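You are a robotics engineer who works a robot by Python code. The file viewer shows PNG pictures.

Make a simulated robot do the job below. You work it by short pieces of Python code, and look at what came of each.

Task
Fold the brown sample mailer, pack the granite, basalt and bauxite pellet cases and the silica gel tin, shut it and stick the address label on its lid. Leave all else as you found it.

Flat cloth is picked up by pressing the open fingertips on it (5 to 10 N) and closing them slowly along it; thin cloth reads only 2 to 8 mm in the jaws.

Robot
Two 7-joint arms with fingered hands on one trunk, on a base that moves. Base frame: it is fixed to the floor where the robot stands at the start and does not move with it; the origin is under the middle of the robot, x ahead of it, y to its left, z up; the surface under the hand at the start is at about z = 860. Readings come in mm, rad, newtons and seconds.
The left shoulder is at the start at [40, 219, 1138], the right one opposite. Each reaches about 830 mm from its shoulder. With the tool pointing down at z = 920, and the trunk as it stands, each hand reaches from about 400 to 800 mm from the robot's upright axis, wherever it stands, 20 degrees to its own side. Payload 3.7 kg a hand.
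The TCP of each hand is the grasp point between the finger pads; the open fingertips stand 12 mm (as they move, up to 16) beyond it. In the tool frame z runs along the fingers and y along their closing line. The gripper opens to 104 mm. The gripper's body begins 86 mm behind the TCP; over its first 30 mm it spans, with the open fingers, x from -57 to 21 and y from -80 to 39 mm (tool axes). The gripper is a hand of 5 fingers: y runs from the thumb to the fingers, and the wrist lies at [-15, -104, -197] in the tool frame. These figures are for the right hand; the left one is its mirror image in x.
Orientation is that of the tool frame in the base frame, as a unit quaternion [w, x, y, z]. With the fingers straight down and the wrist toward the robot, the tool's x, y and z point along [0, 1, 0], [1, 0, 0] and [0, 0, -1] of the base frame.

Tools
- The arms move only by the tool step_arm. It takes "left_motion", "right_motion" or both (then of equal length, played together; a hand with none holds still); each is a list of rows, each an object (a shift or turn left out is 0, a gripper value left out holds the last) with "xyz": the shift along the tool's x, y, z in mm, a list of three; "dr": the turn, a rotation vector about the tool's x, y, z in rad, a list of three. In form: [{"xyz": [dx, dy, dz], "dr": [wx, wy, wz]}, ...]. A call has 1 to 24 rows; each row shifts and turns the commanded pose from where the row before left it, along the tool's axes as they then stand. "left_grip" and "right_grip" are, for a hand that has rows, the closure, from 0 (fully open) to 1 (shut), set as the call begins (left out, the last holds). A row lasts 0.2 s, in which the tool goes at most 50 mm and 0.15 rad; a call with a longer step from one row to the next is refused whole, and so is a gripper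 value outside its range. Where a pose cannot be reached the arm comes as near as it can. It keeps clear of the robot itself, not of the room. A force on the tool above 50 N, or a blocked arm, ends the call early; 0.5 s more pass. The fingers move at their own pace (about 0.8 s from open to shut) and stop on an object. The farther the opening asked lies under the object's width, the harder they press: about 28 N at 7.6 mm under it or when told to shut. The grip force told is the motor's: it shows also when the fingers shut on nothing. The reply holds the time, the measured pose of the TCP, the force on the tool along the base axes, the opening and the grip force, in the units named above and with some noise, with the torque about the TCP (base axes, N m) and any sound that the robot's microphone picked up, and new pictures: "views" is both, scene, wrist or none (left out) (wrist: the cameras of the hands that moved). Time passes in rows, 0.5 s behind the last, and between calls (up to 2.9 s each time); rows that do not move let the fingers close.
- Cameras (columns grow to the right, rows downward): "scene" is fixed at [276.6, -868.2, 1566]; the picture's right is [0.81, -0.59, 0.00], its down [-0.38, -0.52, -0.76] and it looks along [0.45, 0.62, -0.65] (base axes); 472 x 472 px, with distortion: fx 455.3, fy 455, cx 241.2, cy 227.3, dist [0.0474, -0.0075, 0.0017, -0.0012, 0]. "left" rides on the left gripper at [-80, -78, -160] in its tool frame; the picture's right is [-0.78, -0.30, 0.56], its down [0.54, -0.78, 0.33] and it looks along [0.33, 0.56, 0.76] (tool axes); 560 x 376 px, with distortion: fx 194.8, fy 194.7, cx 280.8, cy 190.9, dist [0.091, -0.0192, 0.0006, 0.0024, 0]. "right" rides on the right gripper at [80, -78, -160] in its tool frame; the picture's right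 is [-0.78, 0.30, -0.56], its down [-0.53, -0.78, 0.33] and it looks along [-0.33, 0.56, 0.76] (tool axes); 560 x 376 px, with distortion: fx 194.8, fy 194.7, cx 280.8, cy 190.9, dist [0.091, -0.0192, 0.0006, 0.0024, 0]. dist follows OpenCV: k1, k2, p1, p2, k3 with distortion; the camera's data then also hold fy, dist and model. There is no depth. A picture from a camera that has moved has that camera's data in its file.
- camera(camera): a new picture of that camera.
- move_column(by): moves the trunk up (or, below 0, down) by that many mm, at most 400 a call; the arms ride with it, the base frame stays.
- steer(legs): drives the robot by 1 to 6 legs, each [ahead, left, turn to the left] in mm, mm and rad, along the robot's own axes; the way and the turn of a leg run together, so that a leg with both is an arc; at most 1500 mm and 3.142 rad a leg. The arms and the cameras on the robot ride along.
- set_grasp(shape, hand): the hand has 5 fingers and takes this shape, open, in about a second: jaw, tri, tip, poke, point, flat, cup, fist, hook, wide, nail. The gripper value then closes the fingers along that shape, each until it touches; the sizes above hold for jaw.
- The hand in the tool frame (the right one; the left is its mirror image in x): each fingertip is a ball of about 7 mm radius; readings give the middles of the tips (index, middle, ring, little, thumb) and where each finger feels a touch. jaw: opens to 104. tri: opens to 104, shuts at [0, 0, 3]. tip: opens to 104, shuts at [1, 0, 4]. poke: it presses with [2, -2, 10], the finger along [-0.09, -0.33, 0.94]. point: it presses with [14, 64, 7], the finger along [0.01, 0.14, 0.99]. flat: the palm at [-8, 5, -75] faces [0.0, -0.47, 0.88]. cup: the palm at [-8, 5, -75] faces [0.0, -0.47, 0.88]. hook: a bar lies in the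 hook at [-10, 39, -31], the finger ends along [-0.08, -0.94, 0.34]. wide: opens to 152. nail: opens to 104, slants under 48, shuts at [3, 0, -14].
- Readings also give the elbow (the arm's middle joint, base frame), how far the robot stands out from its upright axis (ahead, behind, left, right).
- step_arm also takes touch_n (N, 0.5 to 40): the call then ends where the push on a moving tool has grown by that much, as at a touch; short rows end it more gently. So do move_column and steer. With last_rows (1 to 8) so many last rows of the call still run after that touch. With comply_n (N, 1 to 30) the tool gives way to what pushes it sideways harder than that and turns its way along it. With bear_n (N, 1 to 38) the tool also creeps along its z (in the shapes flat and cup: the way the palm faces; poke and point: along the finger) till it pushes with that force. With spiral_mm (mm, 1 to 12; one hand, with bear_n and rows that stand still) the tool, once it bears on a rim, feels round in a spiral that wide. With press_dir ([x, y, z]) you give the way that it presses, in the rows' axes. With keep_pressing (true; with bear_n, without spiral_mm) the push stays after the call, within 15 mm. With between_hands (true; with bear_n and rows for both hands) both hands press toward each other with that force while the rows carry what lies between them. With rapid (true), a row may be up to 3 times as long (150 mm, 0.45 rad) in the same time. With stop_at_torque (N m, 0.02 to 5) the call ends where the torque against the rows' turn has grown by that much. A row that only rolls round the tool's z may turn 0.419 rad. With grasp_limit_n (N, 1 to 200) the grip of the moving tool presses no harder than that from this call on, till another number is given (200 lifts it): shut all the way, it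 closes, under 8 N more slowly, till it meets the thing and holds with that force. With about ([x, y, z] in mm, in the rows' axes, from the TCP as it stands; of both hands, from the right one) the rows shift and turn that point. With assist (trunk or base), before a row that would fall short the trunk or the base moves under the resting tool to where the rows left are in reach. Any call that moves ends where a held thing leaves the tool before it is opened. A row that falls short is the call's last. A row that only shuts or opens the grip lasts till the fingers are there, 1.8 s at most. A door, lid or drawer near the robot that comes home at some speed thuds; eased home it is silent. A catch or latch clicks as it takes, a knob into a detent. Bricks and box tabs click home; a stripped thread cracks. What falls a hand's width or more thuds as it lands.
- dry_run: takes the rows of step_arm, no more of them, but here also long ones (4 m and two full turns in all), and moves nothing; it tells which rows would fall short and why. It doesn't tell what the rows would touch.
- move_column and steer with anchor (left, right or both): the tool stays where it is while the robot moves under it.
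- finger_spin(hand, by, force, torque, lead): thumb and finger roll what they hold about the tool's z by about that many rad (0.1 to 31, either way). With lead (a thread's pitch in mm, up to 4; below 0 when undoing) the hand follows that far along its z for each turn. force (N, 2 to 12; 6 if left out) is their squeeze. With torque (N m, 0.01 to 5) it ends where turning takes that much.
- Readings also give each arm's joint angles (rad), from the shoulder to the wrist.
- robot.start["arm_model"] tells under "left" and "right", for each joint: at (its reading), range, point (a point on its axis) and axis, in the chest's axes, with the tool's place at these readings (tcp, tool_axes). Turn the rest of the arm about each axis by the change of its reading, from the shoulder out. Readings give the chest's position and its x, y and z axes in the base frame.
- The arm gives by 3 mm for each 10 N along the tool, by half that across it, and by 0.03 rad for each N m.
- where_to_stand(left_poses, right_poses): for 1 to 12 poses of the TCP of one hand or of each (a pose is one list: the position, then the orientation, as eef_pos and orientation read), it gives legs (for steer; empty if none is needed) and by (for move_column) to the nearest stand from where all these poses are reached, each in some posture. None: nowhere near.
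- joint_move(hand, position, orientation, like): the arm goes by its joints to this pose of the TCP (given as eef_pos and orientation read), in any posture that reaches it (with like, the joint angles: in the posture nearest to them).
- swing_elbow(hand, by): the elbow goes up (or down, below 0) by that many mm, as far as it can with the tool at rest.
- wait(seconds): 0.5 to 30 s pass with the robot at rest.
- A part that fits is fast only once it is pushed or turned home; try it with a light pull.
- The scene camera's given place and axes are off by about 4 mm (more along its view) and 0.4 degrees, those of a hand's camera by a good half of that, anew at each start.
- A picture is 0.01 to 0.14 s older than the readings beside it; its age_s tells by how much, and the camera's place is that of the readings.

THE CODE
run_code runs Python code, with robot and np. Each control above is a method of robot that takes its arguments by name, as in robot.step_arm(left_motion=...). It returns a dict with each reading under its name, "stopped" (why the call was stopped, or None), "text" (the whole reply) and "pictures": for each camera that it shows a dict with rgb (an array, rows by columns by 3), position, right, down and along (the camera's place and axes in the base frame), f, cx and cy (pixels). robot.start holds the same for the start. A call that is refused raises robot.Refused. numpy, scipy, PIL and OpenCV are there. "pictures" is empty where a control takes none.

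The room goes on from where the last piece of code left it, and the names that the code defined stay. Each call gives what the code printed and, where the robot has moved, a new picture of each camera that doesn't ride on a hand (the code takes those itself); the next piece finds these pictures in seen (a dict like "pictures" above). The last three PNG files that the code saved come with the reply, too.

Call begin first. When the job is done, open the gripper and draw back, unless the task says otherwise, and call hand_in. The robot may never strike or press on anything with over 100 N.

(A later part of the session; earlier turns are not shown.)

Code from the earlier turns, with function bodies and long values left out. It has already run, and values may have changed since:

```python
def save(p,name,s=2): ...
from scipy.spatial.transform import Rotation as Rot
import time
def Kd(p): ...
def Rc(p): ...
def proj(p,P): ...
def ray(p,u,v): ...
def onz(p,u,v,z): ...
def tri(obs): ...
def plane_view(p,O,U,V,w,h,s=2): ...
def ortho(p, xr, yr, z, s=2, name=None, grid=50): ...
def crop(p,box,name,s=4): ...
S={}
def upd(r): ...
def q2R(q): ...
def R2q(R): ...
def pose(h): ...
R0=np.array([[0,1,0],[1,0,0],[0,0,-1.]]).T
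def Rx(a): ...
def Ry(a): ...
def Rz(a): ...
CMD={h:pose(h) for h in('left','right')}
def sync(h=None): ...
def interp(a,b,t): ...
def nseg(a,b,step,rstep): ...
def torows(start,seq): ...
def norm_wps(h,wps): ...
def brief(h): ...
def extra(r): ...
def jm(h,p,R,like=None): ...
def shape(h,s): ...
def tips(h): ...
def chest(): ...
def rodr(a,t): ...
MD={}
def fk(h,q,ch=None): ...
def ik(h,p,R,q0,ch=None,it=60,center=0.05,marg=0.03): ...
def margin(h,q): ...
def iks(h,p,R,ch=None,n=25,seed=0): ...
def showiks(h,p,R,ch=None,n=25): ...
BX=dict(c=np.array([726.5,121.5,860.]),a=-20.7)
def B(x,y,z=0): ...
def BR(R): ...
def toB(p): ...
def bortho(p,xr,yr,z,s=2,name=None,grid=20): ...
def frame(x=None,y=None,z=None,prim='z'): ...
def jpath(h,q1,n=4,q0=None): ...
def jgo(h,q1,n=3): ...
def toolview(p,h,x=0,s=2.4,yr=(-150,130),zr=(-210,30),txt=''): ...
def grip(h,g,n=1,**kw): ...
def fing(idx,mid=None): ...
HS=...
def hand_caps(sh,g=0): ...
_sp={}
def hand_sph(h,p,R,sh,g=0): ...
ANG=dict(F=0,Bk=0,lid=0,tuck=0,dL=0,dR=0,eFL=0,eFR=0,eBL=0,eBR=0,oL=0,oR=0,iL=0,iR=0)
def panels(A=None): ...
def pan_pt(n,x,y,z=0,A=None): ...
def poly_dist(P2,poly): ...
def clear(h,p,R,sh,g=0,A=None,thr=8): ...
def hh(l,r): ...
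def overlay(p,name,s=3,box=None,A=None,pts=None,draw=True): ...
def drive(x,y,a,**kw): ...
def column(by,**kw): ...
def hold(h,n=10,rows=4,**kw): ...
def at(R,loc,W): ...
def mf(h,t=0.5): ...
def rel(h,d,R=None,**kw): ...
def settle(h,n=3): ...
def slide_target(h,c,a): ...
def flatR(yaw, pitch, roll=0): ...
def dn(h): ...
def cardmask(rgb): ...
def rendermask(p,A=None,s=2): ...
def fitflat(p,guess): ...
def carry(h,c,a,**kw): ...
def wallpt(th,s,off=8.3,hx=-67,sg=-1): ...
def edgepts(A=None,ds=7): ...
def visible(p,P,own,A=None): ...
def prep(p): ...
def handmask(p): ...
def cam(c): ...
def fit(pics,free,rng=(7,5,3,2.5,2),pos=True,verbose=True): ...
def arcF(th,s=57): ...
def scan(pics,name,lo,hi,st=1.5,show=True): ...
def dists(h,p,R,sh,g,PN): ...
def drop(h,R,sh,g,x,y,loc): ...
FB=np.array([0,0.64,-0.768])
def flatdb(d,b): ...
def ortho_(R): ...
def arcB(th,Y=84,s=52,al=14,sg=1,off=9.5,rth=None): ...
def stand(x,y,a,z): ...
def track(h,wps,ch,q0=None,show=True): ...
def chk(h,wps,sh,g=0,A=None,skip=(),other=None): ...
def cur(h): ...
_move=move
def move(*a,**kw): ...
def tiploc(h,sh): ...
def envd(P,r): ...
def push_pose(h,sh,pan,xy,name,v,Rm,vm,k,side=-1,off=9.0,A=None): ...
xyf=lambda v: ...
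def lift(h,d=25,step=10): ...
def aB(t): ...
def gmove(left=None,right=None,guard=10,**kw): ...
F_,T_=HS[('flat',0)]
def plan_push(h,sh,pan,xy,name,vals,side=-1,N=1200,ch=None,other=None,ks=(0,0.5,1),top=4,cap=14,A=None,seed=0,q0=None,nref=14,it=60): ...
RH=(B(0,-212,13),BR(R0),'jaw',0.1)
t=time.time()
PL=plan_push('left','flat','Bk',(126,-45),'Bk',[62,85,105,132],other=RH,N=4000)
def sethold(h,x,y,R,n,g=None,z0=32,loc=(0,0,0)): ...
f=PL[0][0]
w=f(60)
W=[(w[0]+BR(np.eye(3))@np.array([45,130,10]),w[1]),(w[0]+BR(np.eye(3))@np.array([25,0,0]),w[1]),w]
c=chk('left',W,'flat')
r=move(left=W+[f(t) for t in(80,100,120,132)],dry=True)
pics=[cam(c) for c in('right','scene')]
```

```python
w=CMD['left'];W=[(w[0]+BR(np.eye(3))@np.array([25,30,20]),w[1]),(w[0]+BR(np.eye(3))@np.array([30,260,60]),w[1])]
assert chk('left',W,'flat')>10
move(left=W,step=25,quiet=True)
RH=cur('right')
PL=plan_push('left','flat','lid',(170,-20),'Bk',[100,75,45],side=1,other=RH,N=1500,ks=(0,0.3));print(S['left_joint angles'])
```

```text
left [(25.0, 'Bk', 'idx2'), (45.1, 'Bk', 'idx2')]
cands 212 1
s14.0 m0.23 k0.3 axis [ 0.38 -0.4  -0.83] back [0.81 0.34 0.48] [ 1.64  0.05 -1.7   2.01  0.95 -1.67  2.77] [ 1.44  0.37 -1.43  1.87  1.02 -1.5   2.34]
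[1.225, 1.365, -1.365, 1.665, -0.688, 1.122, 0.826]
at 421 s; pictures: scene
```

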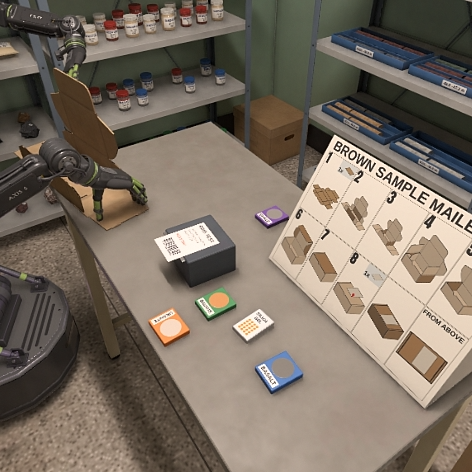

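```python
def rb(x,y,z,R=None):
    X,Y,a=S['robot x, y, heading'];Q=Rz(np.degrees(a));p=Q@np.array([x,y,0.])+[X,Y,z];return (p,Q@R) if R is not None else p
lift('right',30)
W=[(B(-10,-240,150),None),rb(370,-400,1090,Rz(10)@R0)]
assert chk('right',W,'jaw',0.15)>10
move(right=W,quiet=True)
wl=rb(380,400,1090,Rz(-20)@R0);print(CMD['left'][0],wl[0])
W=[(CMD['left'][0]+[0,60,60],BR(flatR(-80,35))),wl]
assert chk('left',W,'flat')>10
move(left=W,dry=True)
print(S['left_joint angles'],S['right_joint angles'])
```

```text
!! off right [ -0.7  -1.  -18. ]
right [(37.2, 'iR', 'th2'), (74.2, 'dR', 'idx1')]
[700.36 524.55 949.1 ] [ 683.21  645.3  1090.  ]
left [(78.2, 'dL', 'mid2'), (164.0, 'dL', 'th2')]
every row is in reach
left fingertips at the last pose, as now bent (base frame): [[736.0, 568.0, 1116.0], [759.0, 573.0, 1112.0], [769.0, 597.0, 1115.0], [771.0, 628.0, 1127.0], [688.0, 578.0, 1138.0]]
[1.237, 1.37, -1.349, 1.672, -0.691, 1.14, 0.85] [0.742, 1.874, -0.426, 2.087, 1.805, -1.114, 0.223]
at 426 s; pictures: scene
```

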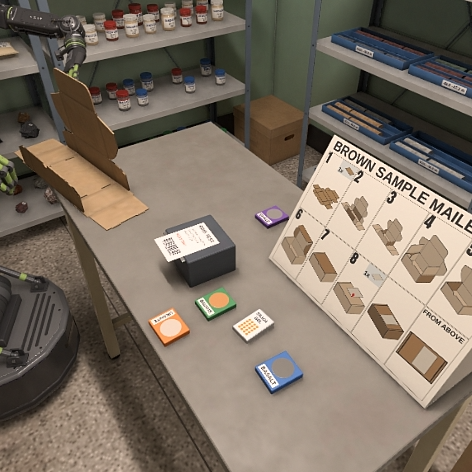

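```python
move(left=W,quiet=True)
shape('left','jaw')
drive(80,215,0);settle('left');settle('right')
print(S['left_joint angles'],S['right_joint angles'],S['left_elbow'],S['right_elbow'])
move(left=[(B(-40,300,190),BR(Rz(-50)@R0))],right=[(B(-40,-290,190),BR(Rz(50)@R0))],lg=0.5,rg=0.5)
pics=[cam(c) for c in('left','right','scene')];fit(pics,['Bk','lid','F','oL','iL','eFL','eFR','eBL','eBR'],rng=(4,3,2));overlay(pics[0],'l.png',2.5);overlay(pics[1],'r.png',2.5);
```

```text
['stops so far: 1, the hardest at 52 N'] [[-5.9, 60.0, 2.1], [10.8, 62.2, 3.7], [28.2, 62.3, 0.3], [44.3, 56.9, -18.4], [-7.5, -51.7, 3.7]]
['stops so far: 1, the hardest at 52 N'] None [82.9, 219.3, -0.001] [86.0, 218.4, 1156.1]
[0.45, 2.087, -0.358, 2.019, -0.997, 0.855, 2.983] [0.75, 1.871, -0.436, 2.091, 1.796, -1.112, 0.223] [75.1, 719.7, 1303.8] [80.8, -305.7, 1230.8]
  > left joints allow a turn about the tool's z of: [5.934, -0.349] | right joints allow a turn about the tool's z of: [3.491, -2.618] | stops so far: 1, the hardest at 52 N
L p=[ 438.9  535.  1051.6] err=[ 1.   0.9 -0.2] rerr=0.2 F=[-1.0, -0.2, -0.1] gap=52.0 gf=0.1
R p=[ 525.8  -48.8 1052.2] err=[-0.2  0.5  0.4] rerr=0.5 F=[-0.5, -0.6, -0.1] gap=51.2 gf=0.0
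fit {'x': '521.2±0.1', 'y': '245.0±0.2', 'a': '8.6±0.0', 'Bk': '93.5±0.2', 'lid': '-0.1±0.4', 'F': '88.4±0.2', 'oL': '0.2±0.5', 'iL': '-5.2±1.2', 'eFL': '1.1±0.5', 'eFR': '1.0±0.6', 'eBL': '0.3±0.7', 'eBR': '-0.3±0.5'} n [632, 624, 283] mad 0.41
at 441 s; pictures: scene, l.png, r.png
```

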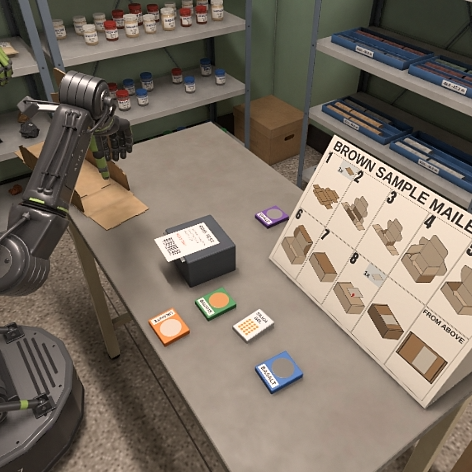

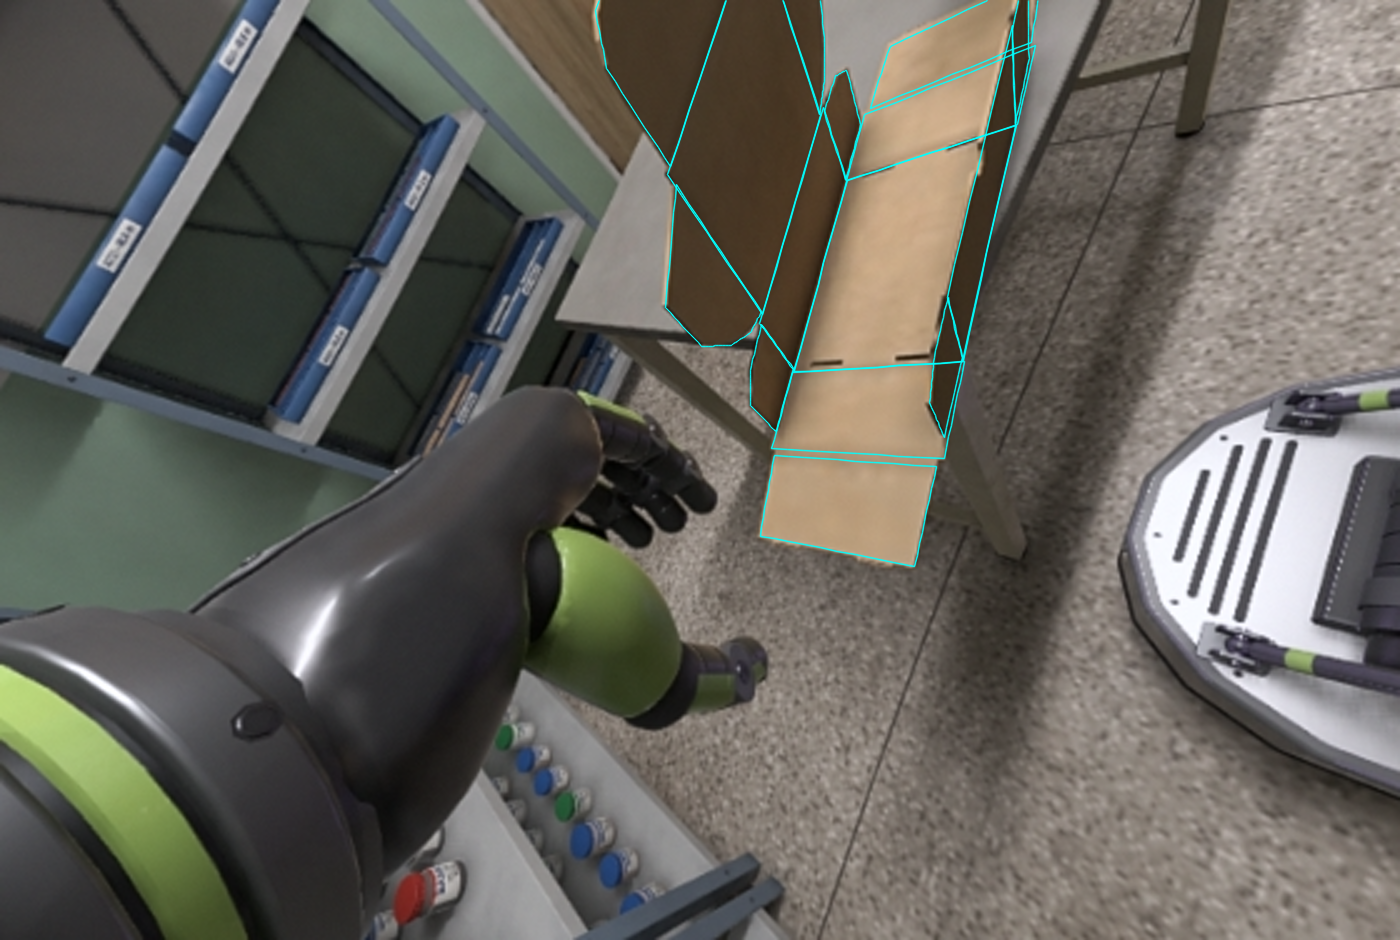

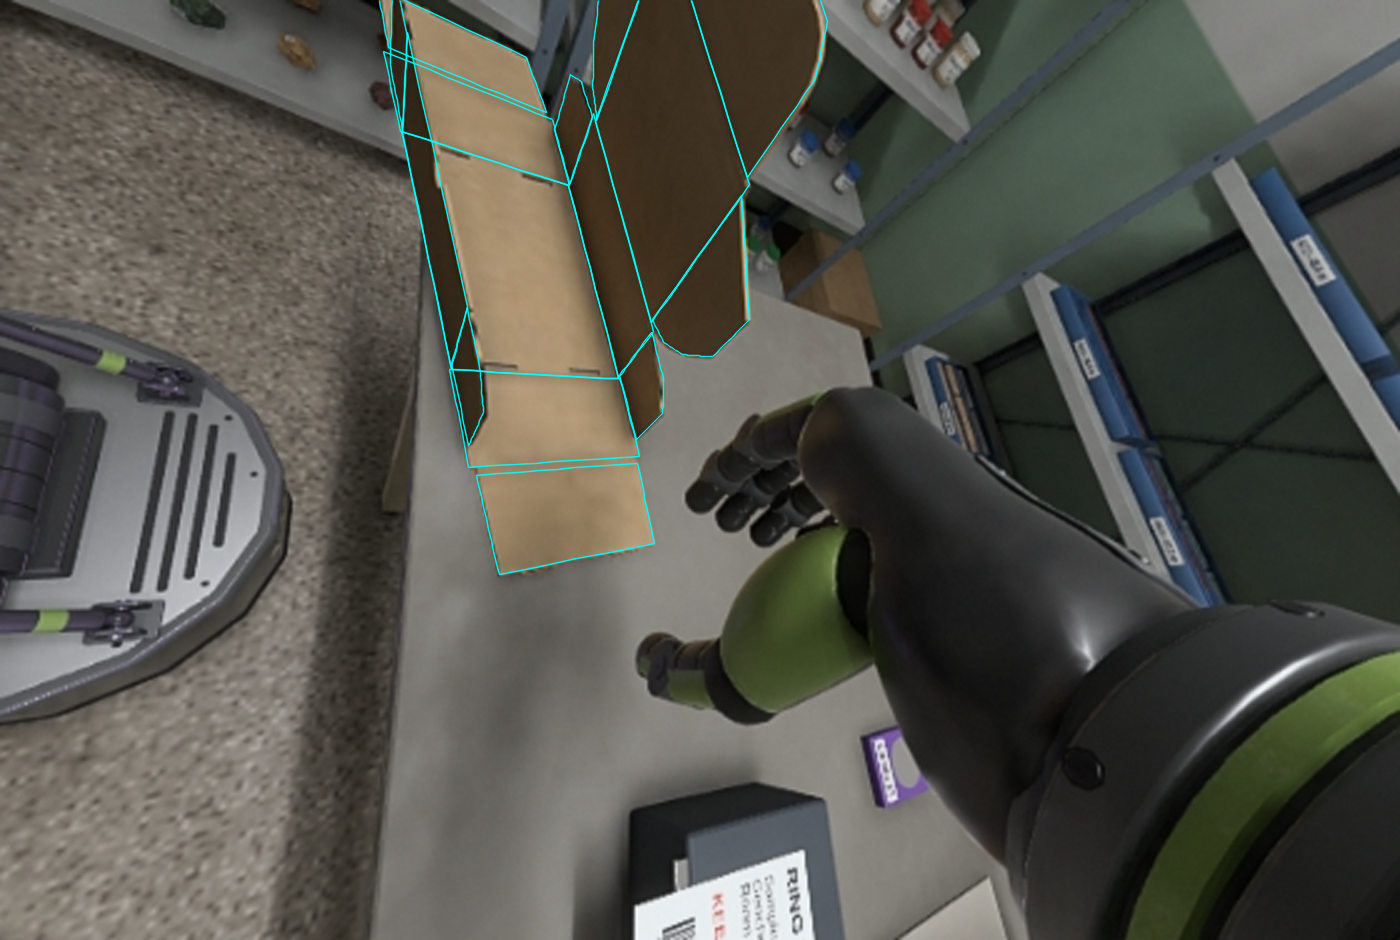

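```python
print(S['left_joint angles'],S['right_joint angles'])
o=showiks('left',*CMD['left'],n=14)
for h,y in(('left',35),('right',-35)):
    print(h);showiks(h,B(-67,y,42),BR(R0),n=10);print();showiks(h,[493,208+y,904],R0,n=10)
```

```text
[0.288, 2.082, -0.262, 2.19, -0.866, 0.733, 2.705] [0.972, 1.004, -0.428, 1.855, 1.639, -1.634, -0.326]
[ 0.36  1.22  0.22  2.19  1.67 -1.6  -0.04] m0.32 elbow [ 177.  740. 1066.] wrist [ 370.  614. 1249.]
[ 0.46  1.8  -0.24  2.19 -1.15  0.99  2.93] m0.07 elbow [ 110.  750. 1226.] wrist [ 369.  615. 1249.]
[ 0.06  2.53 -0.37  2.19  0.03  0.51  1.9 ] m0.03 elbow [ 127.  628. 1414.] wrist [ 369.  615. 1249.]
[ 2.32 -0.37  1.96  2.19 -1.67 -1.6  -2.38] m0.03 elbow [ 349.  343. 1359.] wrist [ 370.  615. 1249.]
left
[ 1.68  0.37 -1.9   2.31 -2.24  1.63 -1.  ] m0.21 elbow [ 424.  539. 1185.] wrist [ 344.  269. 1101.]
[ 1.19  0.42 -1.45  2.31  0.64 -1.97  1.78] m0.03 elbow [ 400.  552. 1049.] wrist [ 344.  269. 1101.]
[ 0.1  -0.37 -0.55  2.31 -0.7  -1.92  0.21] m0.03 elbow [171. 316. 869.] wrist [ 344.  269. 1101.]

[ 1.7   0.36 -1.9   2.15 -2.26  1.45 -1.23] m0.36 elbow [ 425.  536. 1189.] wrist [ 389.  258. 1101.]
[ 1.14  0.39 -1.35  2.15  0.59 -1.83  1.5 ] m0.18 elbow [ 398.  544. 1035.] wrist [ 389.  258. 1101.]
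[ 0.24 -0.36 -0.49  2.15 -0.52 -1.88  0.18] m0.04 elbow [210. 318. 877.] wrist [ 389.  258. 1101.]
right
[ 1.61  0.42 -1.83  2.27 -2.34  1.49 -1.33] m0.24 elbow [ 422. -110. 1165.] wrist [ 359.  170. 1101.]
[ 1.07  0.42 -1.32  2.27  0.56 -1.82  1.4 ] m0.19 elbow [ 388. -111. 1020.] wrist [ 359.  170. 1101.]
[ 0.14 -0.37 -0.5   2.27 -0.48 -1.89  0.03] m0.03 elbow [182. 126. 871.] wrist [ 359.  170. 1101.]

[ 1.66  0.47 -1.87  2.2  -2.3   1.46 -1.29] m0.31 elbow [ 415. -124. 1177.] wrist [ 389.  158. 1101.]
[ 1.29  0.51 -1.5   2.2  -2.46  1.71 -1.54] m0.30 elbow [ 400. -135. 1080.] wrist [ 389.  158. 1101.]
[ 1.01  0.46 -1.22  2.2   0.52 -1.86  1.38] m0.15 elbow [ 377. -121. 1009.] wrist [ 389.  158. 1101.]
[ 0.21 -0.37 -0.4   2.2  -0.51 -1.87  0.09] m0.03 elbow [205. 123. 875.] wrist [ 389.  158. 1101.]
at 441 s; pictures: none, as the robot has not moved
```

```python
move(left=[(CMD['left'][0]+[60,60,60],Rz(-15)@R0)],quiet=True)
o=showiks('left',*CMD['left'],n=14);print(S['left_joint angles'])
q=[x for x in o if x[5]<0 and abs(x[6])<2][0];jpath('left',q,4)
jm('left',*CMD['left'],like=q)
shape('left','wide');grip('left',0,3)
RL=BR(R0)@Rx(-1)
W=[(B(0,232,90),RL),(B(0,232,30),RL)]
chk('left',W,'jaw');move(left=W+[(B(0,232,-8),RL),([580,440,854],R0@Rx(-1))],dry=True)
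```

```text
[ 0.15  2.08 -0.    1.97  2.03 -0.88  0.1 ] m0.49 elbow [ 119.  717. 1312.] wrist [ 401.  636. 1309.]
[ 0.92  1.3  -0.24  1.97  1.49 -1.66  0.26] m0.35 elbow [ 207.  744. 1117.] wrist [ 401.  636. 1309.]
[ 1.    1.35 -0.36  1.97 -1.61  1.59 -2.88] m0.12 elbow [ 196.  748. 1131.] wrist [ 401.  636. 1309.]
[ 1.6   1.47 -1.06  1.97 -1.52  1.44 -2.88] m0.12 elbow [ 173.  754. 1167.] wrist [ 401.  636. 1309.]
[ 1.87 -0.36  1.35  1.97  1.83  1.93  1.38] m0.04 elbow [ 413.  348. 1250.] wrist [ 401.  636. 1309.]
[ 0.11  2.37 -0.19  1.97 -0.71  0.63  2.96] m0.04 elbow [ 118.  664. 1382.] wrist [ 401.  636. 1309.]
[0.105, 2.395, -0.211, 1.962, -0.653, 0.618, 2.909]
[ 0.1   2.4  -0.21  1.96 -0.65  0.62  2.91] [ 497.  597. 1111.] wr [ 400.  639. 1309.] el [ 118.  659. 1387.]
[ 0.12  2.32 -0.16  1.96  0.02  0.24  2.21] [ 570.  550. 1188.] wr [ 402.  637. 1307.] el [ 118.  676. 1370.]
[ 0.13  2.24 -0.11  1.96  0.69 -0.13  1.51] [ 609.  599. 1229.] wr [ 402.  636. 1307.] el [ 117.  691. 1352.]
[ 0.14  2.16 -0.05  1.97  1.36 -0.51  0.8 ] [ 583.  642. 1177.] wr [ 402.  635. 1308.] el [ 118.  705. 1332.]
[ 0.15  2.08 -0.    1.97  2.03 -0.88  0.1 ] [ 498.  594. 1112.] wr [ 401.  636. 1309.] el [ 119.  717. 1312.]
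['stops so far: 1, the hardest at 52 N'] L p=[ 498.8  593.5 1111.1] err=[0. 0. 0.] rerr=0.0 F=[-0.4, -0.8, 0.1] gap=51.8 gf=0.1 [0.168, 2.032, 0.021, 1.967, 1.993, -0.93, 0.129]
['stops so far: 1, the hardest at 52 N'] [[-6.6, 80.7, -14.3], [10.7, 81.2, -11.7], [27.5, 82.0, -14.6], [43.8, 72.2, -31.0], [0.9, -82.1, -12.3]]
left [(59.0, 'dL', 'idx0'), (21.1, 'iL', 'th2')]
every row is in reach
left fingertips at the last pose, as now bent (base frame): [[660.0, 435.0, 871.0], [661.0, 452.0, 869.0], [661.0, 469.0, 872.0], [654.0, 486.0, 892.0], [494.0, 442.0, 868.0]]
at 448 s; pictures: scene
```

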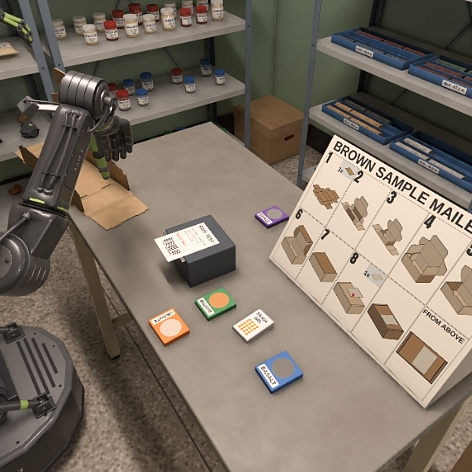

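```python
move(right=[(CMD['right'][0]+[-20,-40,0],None)],quiet=True)
move(left=W,quiet=True,lg=0.03);settle('left',2)
gmove(left=[(B(0,232,-8),RL)],step=5,guard=3)
r=grip('left',0.3,8,grasp_limit_n=4);print(extra(r),brief('left'))
assert S['left_finger_gap']>112
carry('left',[575,208],-1,step=6,rstep=0.02)
r=grip('left',0.02,5,grasp_limit_n=200)
gmove(left=[(CMD['left'][0]+[0,0,30],None)],step=10,guard=4)
move(left=[(B(-30,300,170),BR(Rz(-45)@R0))],quiet=True)
pics=[cam(c) for c in('left','right','scene')];fit(pics,['Bk','lid','F','oL','iL'],rng=(8,6,4,3,2));overlay(pics[0],'l.png',2.5);overlay(pics[1],'r.png',2.5);
```

```text
["left joints allow a turn about the tool's z of: [2.793, -0.873]", 'stops so far: 1, the hardest at 52 N'] L p=[485.8 475.9 853. ] err=[-0.9  1.5 -0.8] rerr=0.1 F=[-0.3, -1.3, -0.4] gap=116.8 gf=4.2
  > left joints allow a turn about the tool's z of: [2.618, -0.873] | stops so far: 1, the hardest at 52 N | stopped in row 3 (left hand): the held thing left the tool; the commanded pose is now the measured one
  STOP: stopped in row 3 (left hand): the held thing left the tool; the commanded pose is now the measured one
L p=[492.3 472.9 855.1] err=[0. 0. 0.] rerr=0.0 F=[0.4, 0.2, 0.2] gap=116.8 gf=4.2
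Traceback (most recent call last):
  File "code64", line 7, in <module>
    carry('left',[575,208],-1,step=6,rstep=0.02)
    ~~~~~^^^^^^^^^^^^^^^^^^^^^^^^^^^^^^^^^^^^^^^
  File "code35", line 3, in carry
    w=slide_target(h,c,a);r=move(**{h:[w]},**kw);BX['c'][:2]=c;BX['a']=a;return r
                            ~~~~^^^^^^^^^^^^^^^^
  File "code48", line 5, in move
    if not kw.get('dry') and ('out of reach' in r['text'] or (r['stopped'] and 'touch_n' not in kw)): raise RuntimeError('move fell short: '+' | '.join(extra(r)))
                                                                                                      ^^^^^^^^^^^^^^^^^^^^^^^^^^^^^^^^^^^^^^^^^^^^^^^^^^^^^^^^^^^^
RuntimeError: move fell short: left joints allow a turn about the tool's z of: [2.618, -0.873] | stops so far: 1, the hardest at 52 N | stopped in row 3 (left hand): the held thing left the tool; the commanded pose is now the measured one
at 457 s; pictures: scene
```

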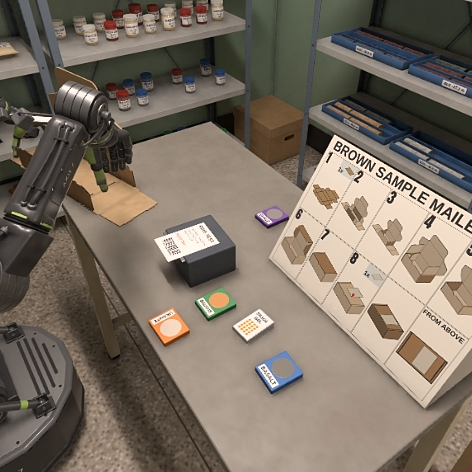

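```python
print(toB(tips('left')))
pics=[cam(c) for c in('left','right','scene')];fit(pics,['Bk','oL','iL'],rng=(8,6,4,3,2));overlay(pics[0],'l.png',2.5);overlay(pics[1],'r.png',2.5);
```

```text
[[ 58.27 223.71 -10.71]
 [ 64.01 240.15  -9.44]
 [ 66.39 257.01  -5.22]
 [ 63.98 271.84  15.1 ]
 [-62.02 229.19  -3.97]]
fit {'x': '525.9±0.1', 'y': '239.9±0.1', 'a': '14.3±0.0', 'Bk': '92.2±0.1', 'oL': '13.7±0.6', 'iL': '-32.2±1.0'} n [150, 587, 232] mad 0.34
at 460 s; pictures: l.png, r.png
```

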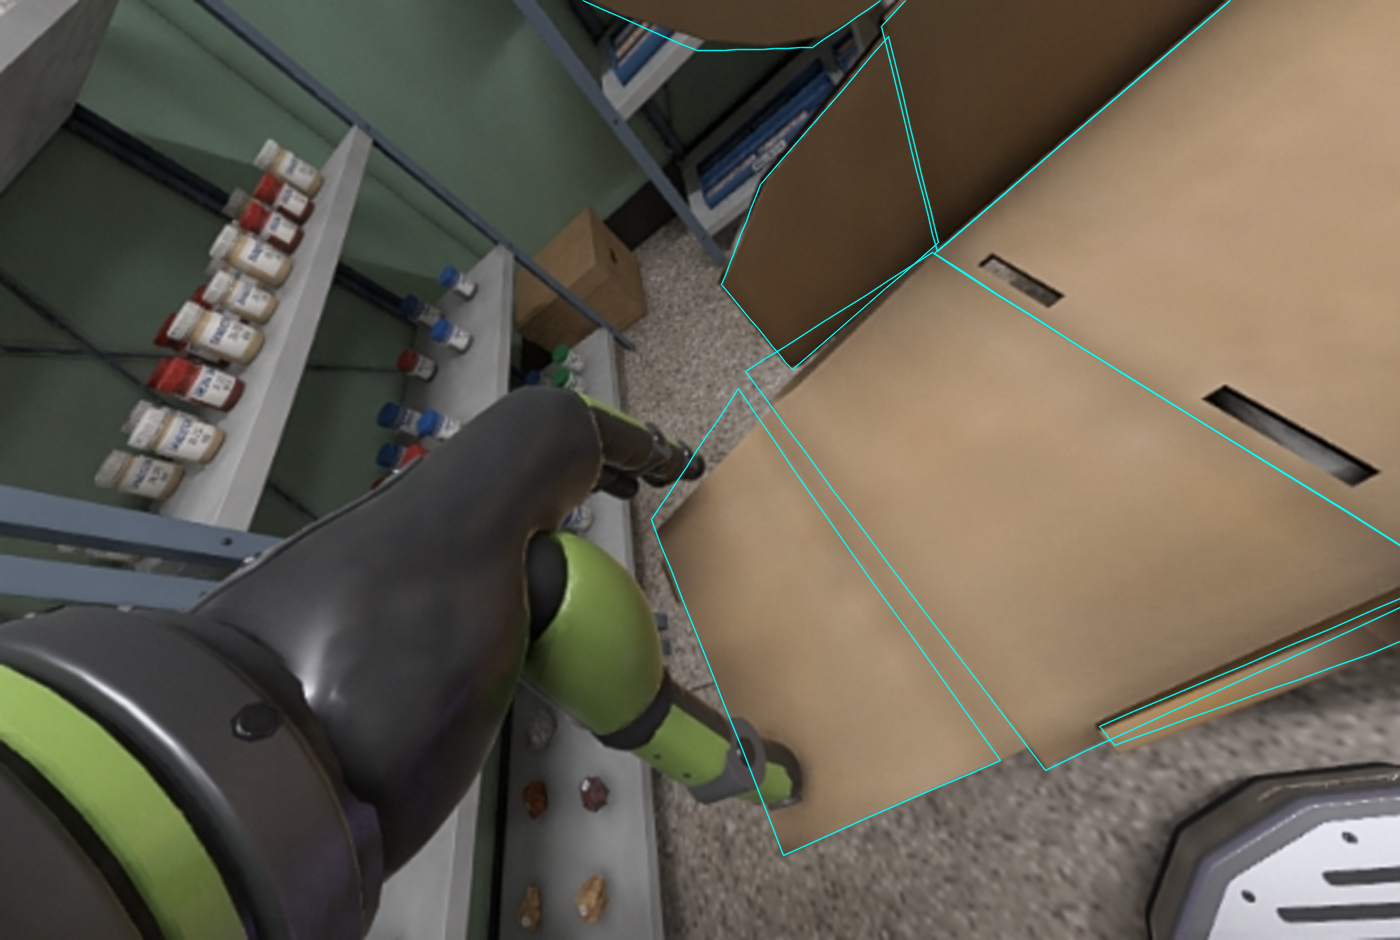

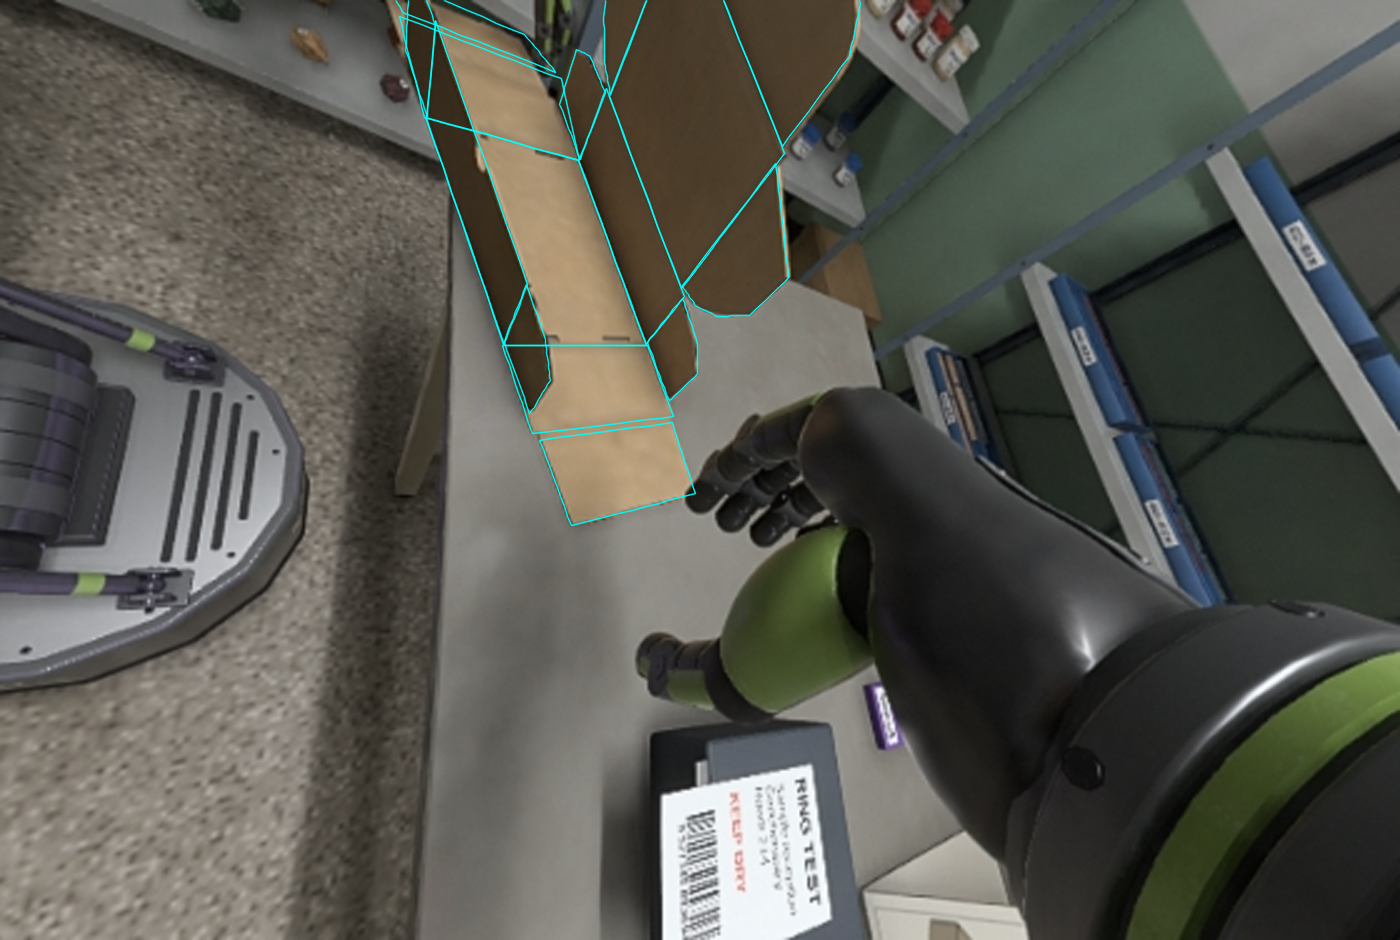

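```python
ANG.update(oL=-1,iL=-6,Bk=93)
gmove(left=[(CMD['left'][0]+[0,0,35],None)],step=10,guard=4)
move(left=[(B(-30,300,170),BR(Rz(-45)@R0))],quiet=True,lg=0.3)
shape('left','jaw');grip('left',0.5,grasp_limit_n=200)
drive(-20,215,0);settle('left');settle('right')
move(left=[(B(-30,300,170),BR(Rz(-50)@R0))],right=[(B(-40,-270,190),BR(Rz(45)@R0))],quiet=True)
def look(free,cams=('left','right','scene'),rng=(6,4,3,2),pos=True,show=('left','right'),scans=()):
    pics=[cam(c) for c in cams]
    for s in scans:scan(pics,*s)
    fit(pics,free,rng=rng,pos=pos)
    for c,p in zip(cams,pics):
        if c in show:
            if c=='scene':overlay(p,'s.png',4,(0,0,300,290))
            else:overlay(p,c[0]+'.png',2.2)
    return pics
pics=look(['Bk','F','oL','iL'],show=('left',))
RR=BR(R0);W=[(B(-75,-35,130),RR),(B(-69,-35,42),RR)]
chk('right',W,'jaw',0.6);move(right=W+[([508,174,904],Rz(-1)@R0)],dry=True)
```

```text
['stops so far: 1, the hardest at 52 N'] [[-6.0, 56.4, 4.0], [10.7, 58.7, 4.1], [28.4, 59.6, 0.5], [43.8, 57.0, -18.5], [0.1, -59.3, 1.8]]
['stops so far: 1, the hardest at 52 N'] None [-15.8, 214.6, 0.002] [-17.8, 214.0, 1156.1]
fit {'x': '526.3±0.1', 'y': '241.2±0.2', 'a': '14.3±0.0', 'Bk': '91.4±0.1', 'F': '88.5±0.2', 'oL': '0.8±0.5', 'iL': '-7.8±1.4'} n [603, 641, 365] mad 0.46
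right [(47.0, 'F', 'mid2'), (14.1, 'F', 'lit2')]
every row is in reach
right fingertips at the last pose, as now bent (base frame): [[541.0, 180.0, 899.0], [541.0, 163.0, 899.0], [542.0, 146.0, 903.0], [542.0, 131.0, 915.0], [475.0, 175.0, 900.0]]
at 475 s; pictures: scene, l.png
```

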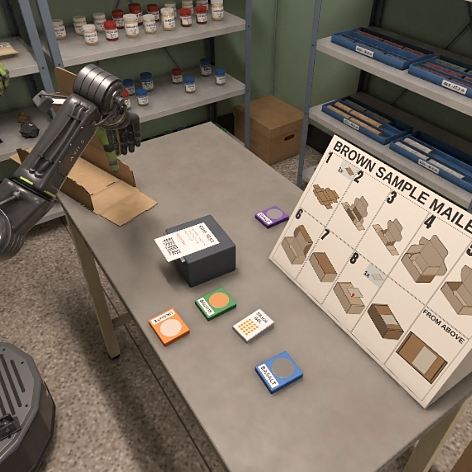

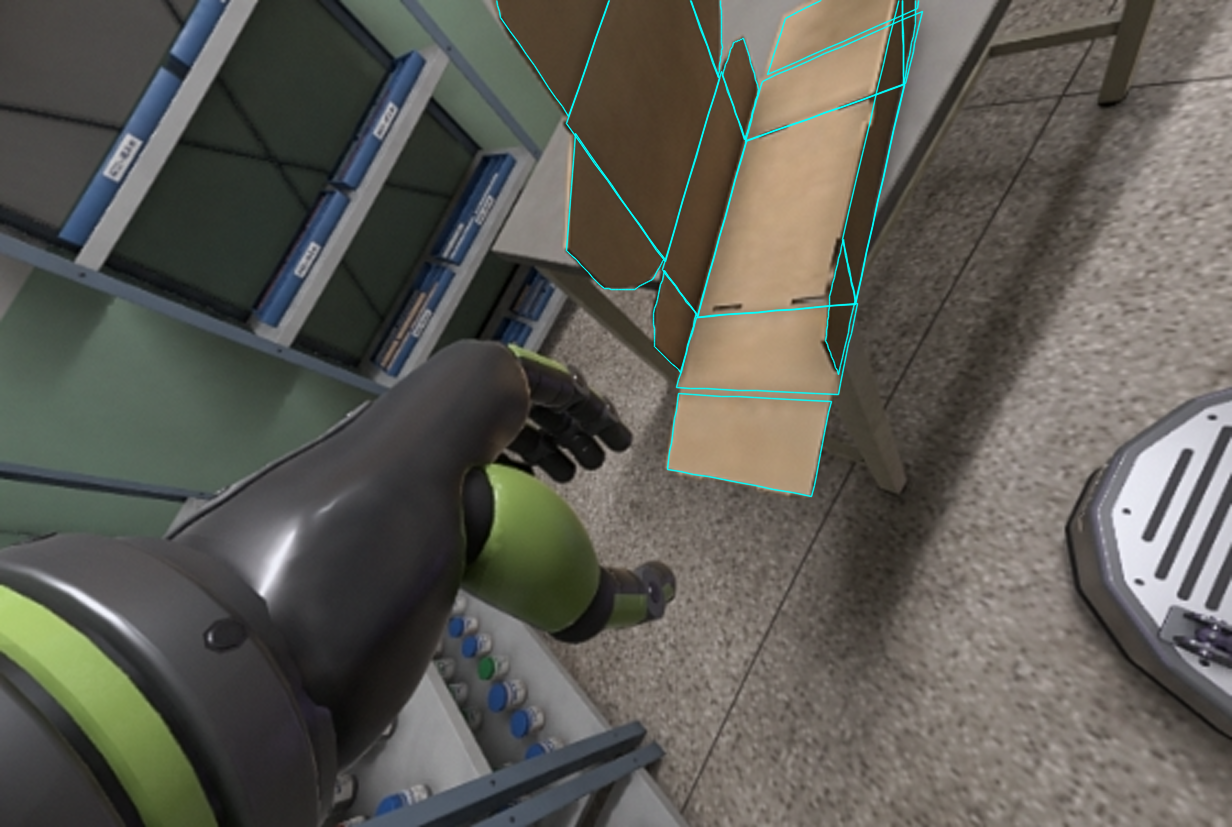

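```python
move(right=W[:1],quiet=True,rg=0.6);settle('right',2)
gmove(right=[(B(-68.3,-35,45),RR)],step=10,guard=3)
r=grip('right',0.85,4,grasp_limit_n=12)
r=grip('right',1,6,grasp_limit_n=12);print(extra(r),brief('right'))
pics=look(['Bk','F'],show=())
carry('right',[570,208],-1,step=6,rstep=0.025)
pics=look(['Bk','F','oL','iL'],show=('left','right'))
```

```text
['right_touch: [[6.0, 0.6, 5.4], [-10.4, -0.9, 4.7], [-27.6, -3.0, 1.1], -, [0.3, -4.1, 1.9]]', "right joints allow a turn about the tool's z of: [2.094, -3.665]", 'stops so far: 1, the hardest at 52 N'] R p=[468.  191.7 906.7] err=[-0.8  1.3 -0.1] rerr=0.3 F=[0.0, 0.1, 0.5] gap=0.2 gf=12.0
fit {'x': '527.9±0.1', 'y': '236.3±0.2', 'a': '9.1±0.0', 'Bk': '90.9±0.1', 'F': '84.9±0.2'} n [480, 232, 545] mad 0.38
  > right_touch: [[6.3, 0.6, 4.2], [-10.9, -1.2, 4.2], [-26.2, -2.2, 0.2], -, [1.4, -3.9, 3.3]] | right joints allow a turn about the tool's z of: [2.443, -2.793] | stops so far: 1, the hardest at 52 N
R p=[502.  174.7 906.8] err=[-1.8  1.6  0. ] rerr=0.1 F=[-0.9, 0.0, 1.5] gap=0.2 gf=12.0
fit {'x': '565.7±0.1', 'y': '205.3±0.1', 'a': '-1.8±0.0', 'Bk': '89.3±0.1', 'F': '89.2±0.2', 'oL': '0.8±0.4', 'iL': '-3.2±1.3'} n [471, 329, 540] mad 0.37
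at 488 s; pictures: scene, l.png, r.png
```

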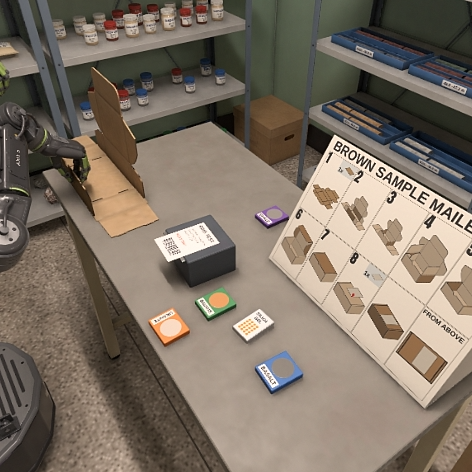

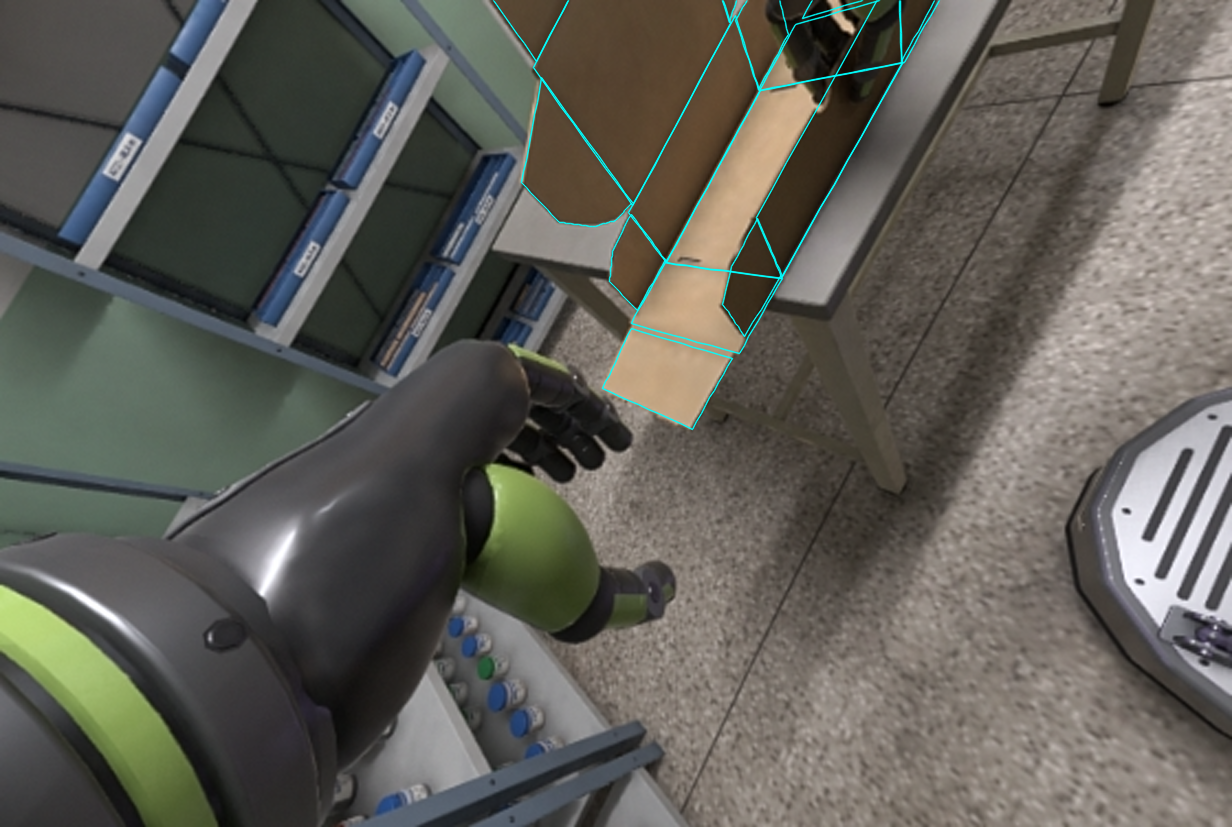

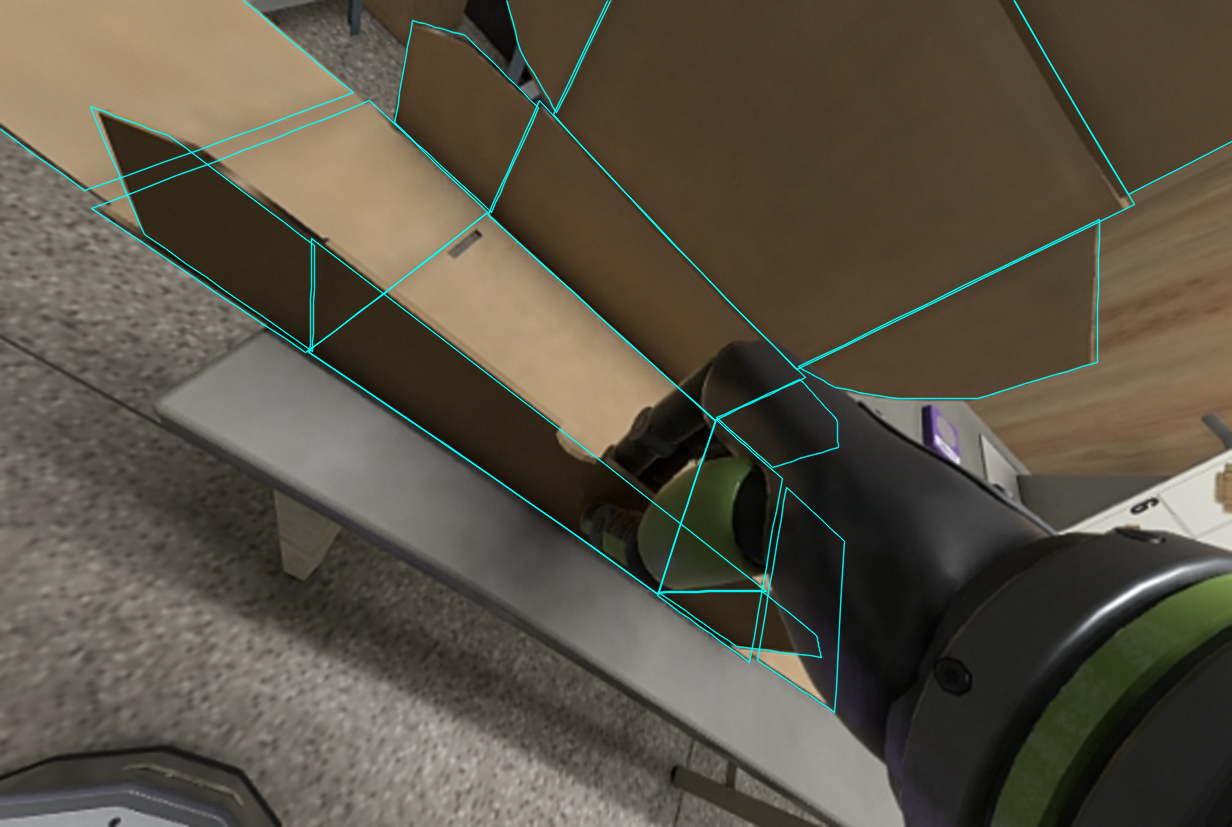

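```python
r=grip('right',0.6,4,grasp_limit_n=200)
gmove(right=[(CMD['right'][0]+[0,0,50],None)],step=12,guard=4)
move(right=[(B(-140,-200,170),BR(Rz(45)@R0))],left=[(B(-110,330,170),BR(Rz(-50)@R0))],quiet=True)
drive(90,210,0);settle('left');settle('right')
pics=look(['Bk','F','lid'],show=())
RR=BR(Rz(88)@R0)@Rx(-0.3)
W=[(B(-20,-120,130),RR),(B(-15,-50,100),RR),(B(-15,-50,40),RR)]
assert chk('right',W,'jaw',0.45)>10
move(right=W,quiet=True,rg=0.45);sethold('right',-15,-50,RR,22)
shape('left','flat');grip('left',0)
pics=look(['Bk','F','lid'],show=('right',))
RH=cur('right')
PB=plan_push('left','flat','eBL',(100,150),'eBL',[-12,30,75,122],other=RH,ks=(0,0.25,0.5),N=2500)
PF=plan_push('left','flat','eFL',(-100,150),'eFL',[-12,30,75,122],other=RH,ks=(0,0.25,0.5),N=2500);print(S['left_joint angles'])
```

```text
['stops so far: 1, the hardest at 52 N'] None [86.3, 208.8, -0.002] [89.5, 210.6, 1156.2]
fit {'x': '566.7±0.1', 'y': '205.7±0.2', 'a': '-1.9±0.0', 'Bk': '89.0±0.2', 'F': '89.1±0.2', 'lid': '-0.1±0.3'} n [549, 630, 453] mad 0.46
right [(33.5, 'dR', 'lit0'), (25.5, 'lid', 'palm'), (24.4, 'lid', 'palm')]
  STOP: stopped in row 9 (right hand): the force on the tool changed by as much as was asked; the commanded pose now lies on the row's line, as far along as the tool got
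['right_touch: [[10.3, 37.6, 11.8], [-8.0, 33.3, 11.3], -, -, [3.9, -42.2, 10.2]]', "right joints allow a turn about the tool's z of: [1.92, -2.443]", 'stops so far: 1, the hardest at 52 N'] R p=[549.9 158.4 874.7] err=[0. 0. 0.] rerr=0.0 F=[-0.6, -1.1, 22.5] gap=57.6 gf=0.0 [-0.88, -0.81, 16.51]
[[-20.0, -12.0, 9.0], [-3.0, -14.0, 10.0], [13.0, -12.0, 13.0], [28.0, -11.0, 26.0], [-17.0, -86.0, 10.0]]
['right_touch: [[9.5, 38.1, 11.7], [-8.7, 35.1, 11.7], -, -, [3.9, -41.7, 10.4]]', 'stops so far: 1, the hardest at 52 N'] [[-11.0, 95.2, -21.8], [9.5, 102.7, -16.7], [32.3, 93.7, -19.9], [53.5, 73.0, -33.3], [-43.1, 54.5, -47.0]]
fit {'x': '565.2±0.1', 'y': '205.0±0.2', 'a': '-1.9±0.0', 'Bk': '88.3±0.2', 'F': '90.2±0.1', 'lid': '0.5±0.4'} n [461, 316, 423] mad 0.48
cands 322 0
cands 588 2
s9.6 m0.45 k0.3 axis [ 0.25 -0.97 -0.05] back [-0.57  0.13 -0.81] [-0.12  1.33 -0.42  2.06  0.1   0.48 -1.67] [ 0.89  0.69 -0.96  1.14 -0.55  1.38 -1.1 ]
s4.9 m0.10 k0.0 axis [ 0.58 -0.66 -0.47] back [-0.92 -0.34 -0.17] [-0.78  1.88  0.21  2.22  1.34  0.11 -1.87] [-1.02  2.34  0.39  2.04  1.83  0.34 -2.06]
[-0.689, 2.056, 0.614, 1.648, 2.353, -0.89, -0.737]
at 509 s; pictures: scene, r.png
```

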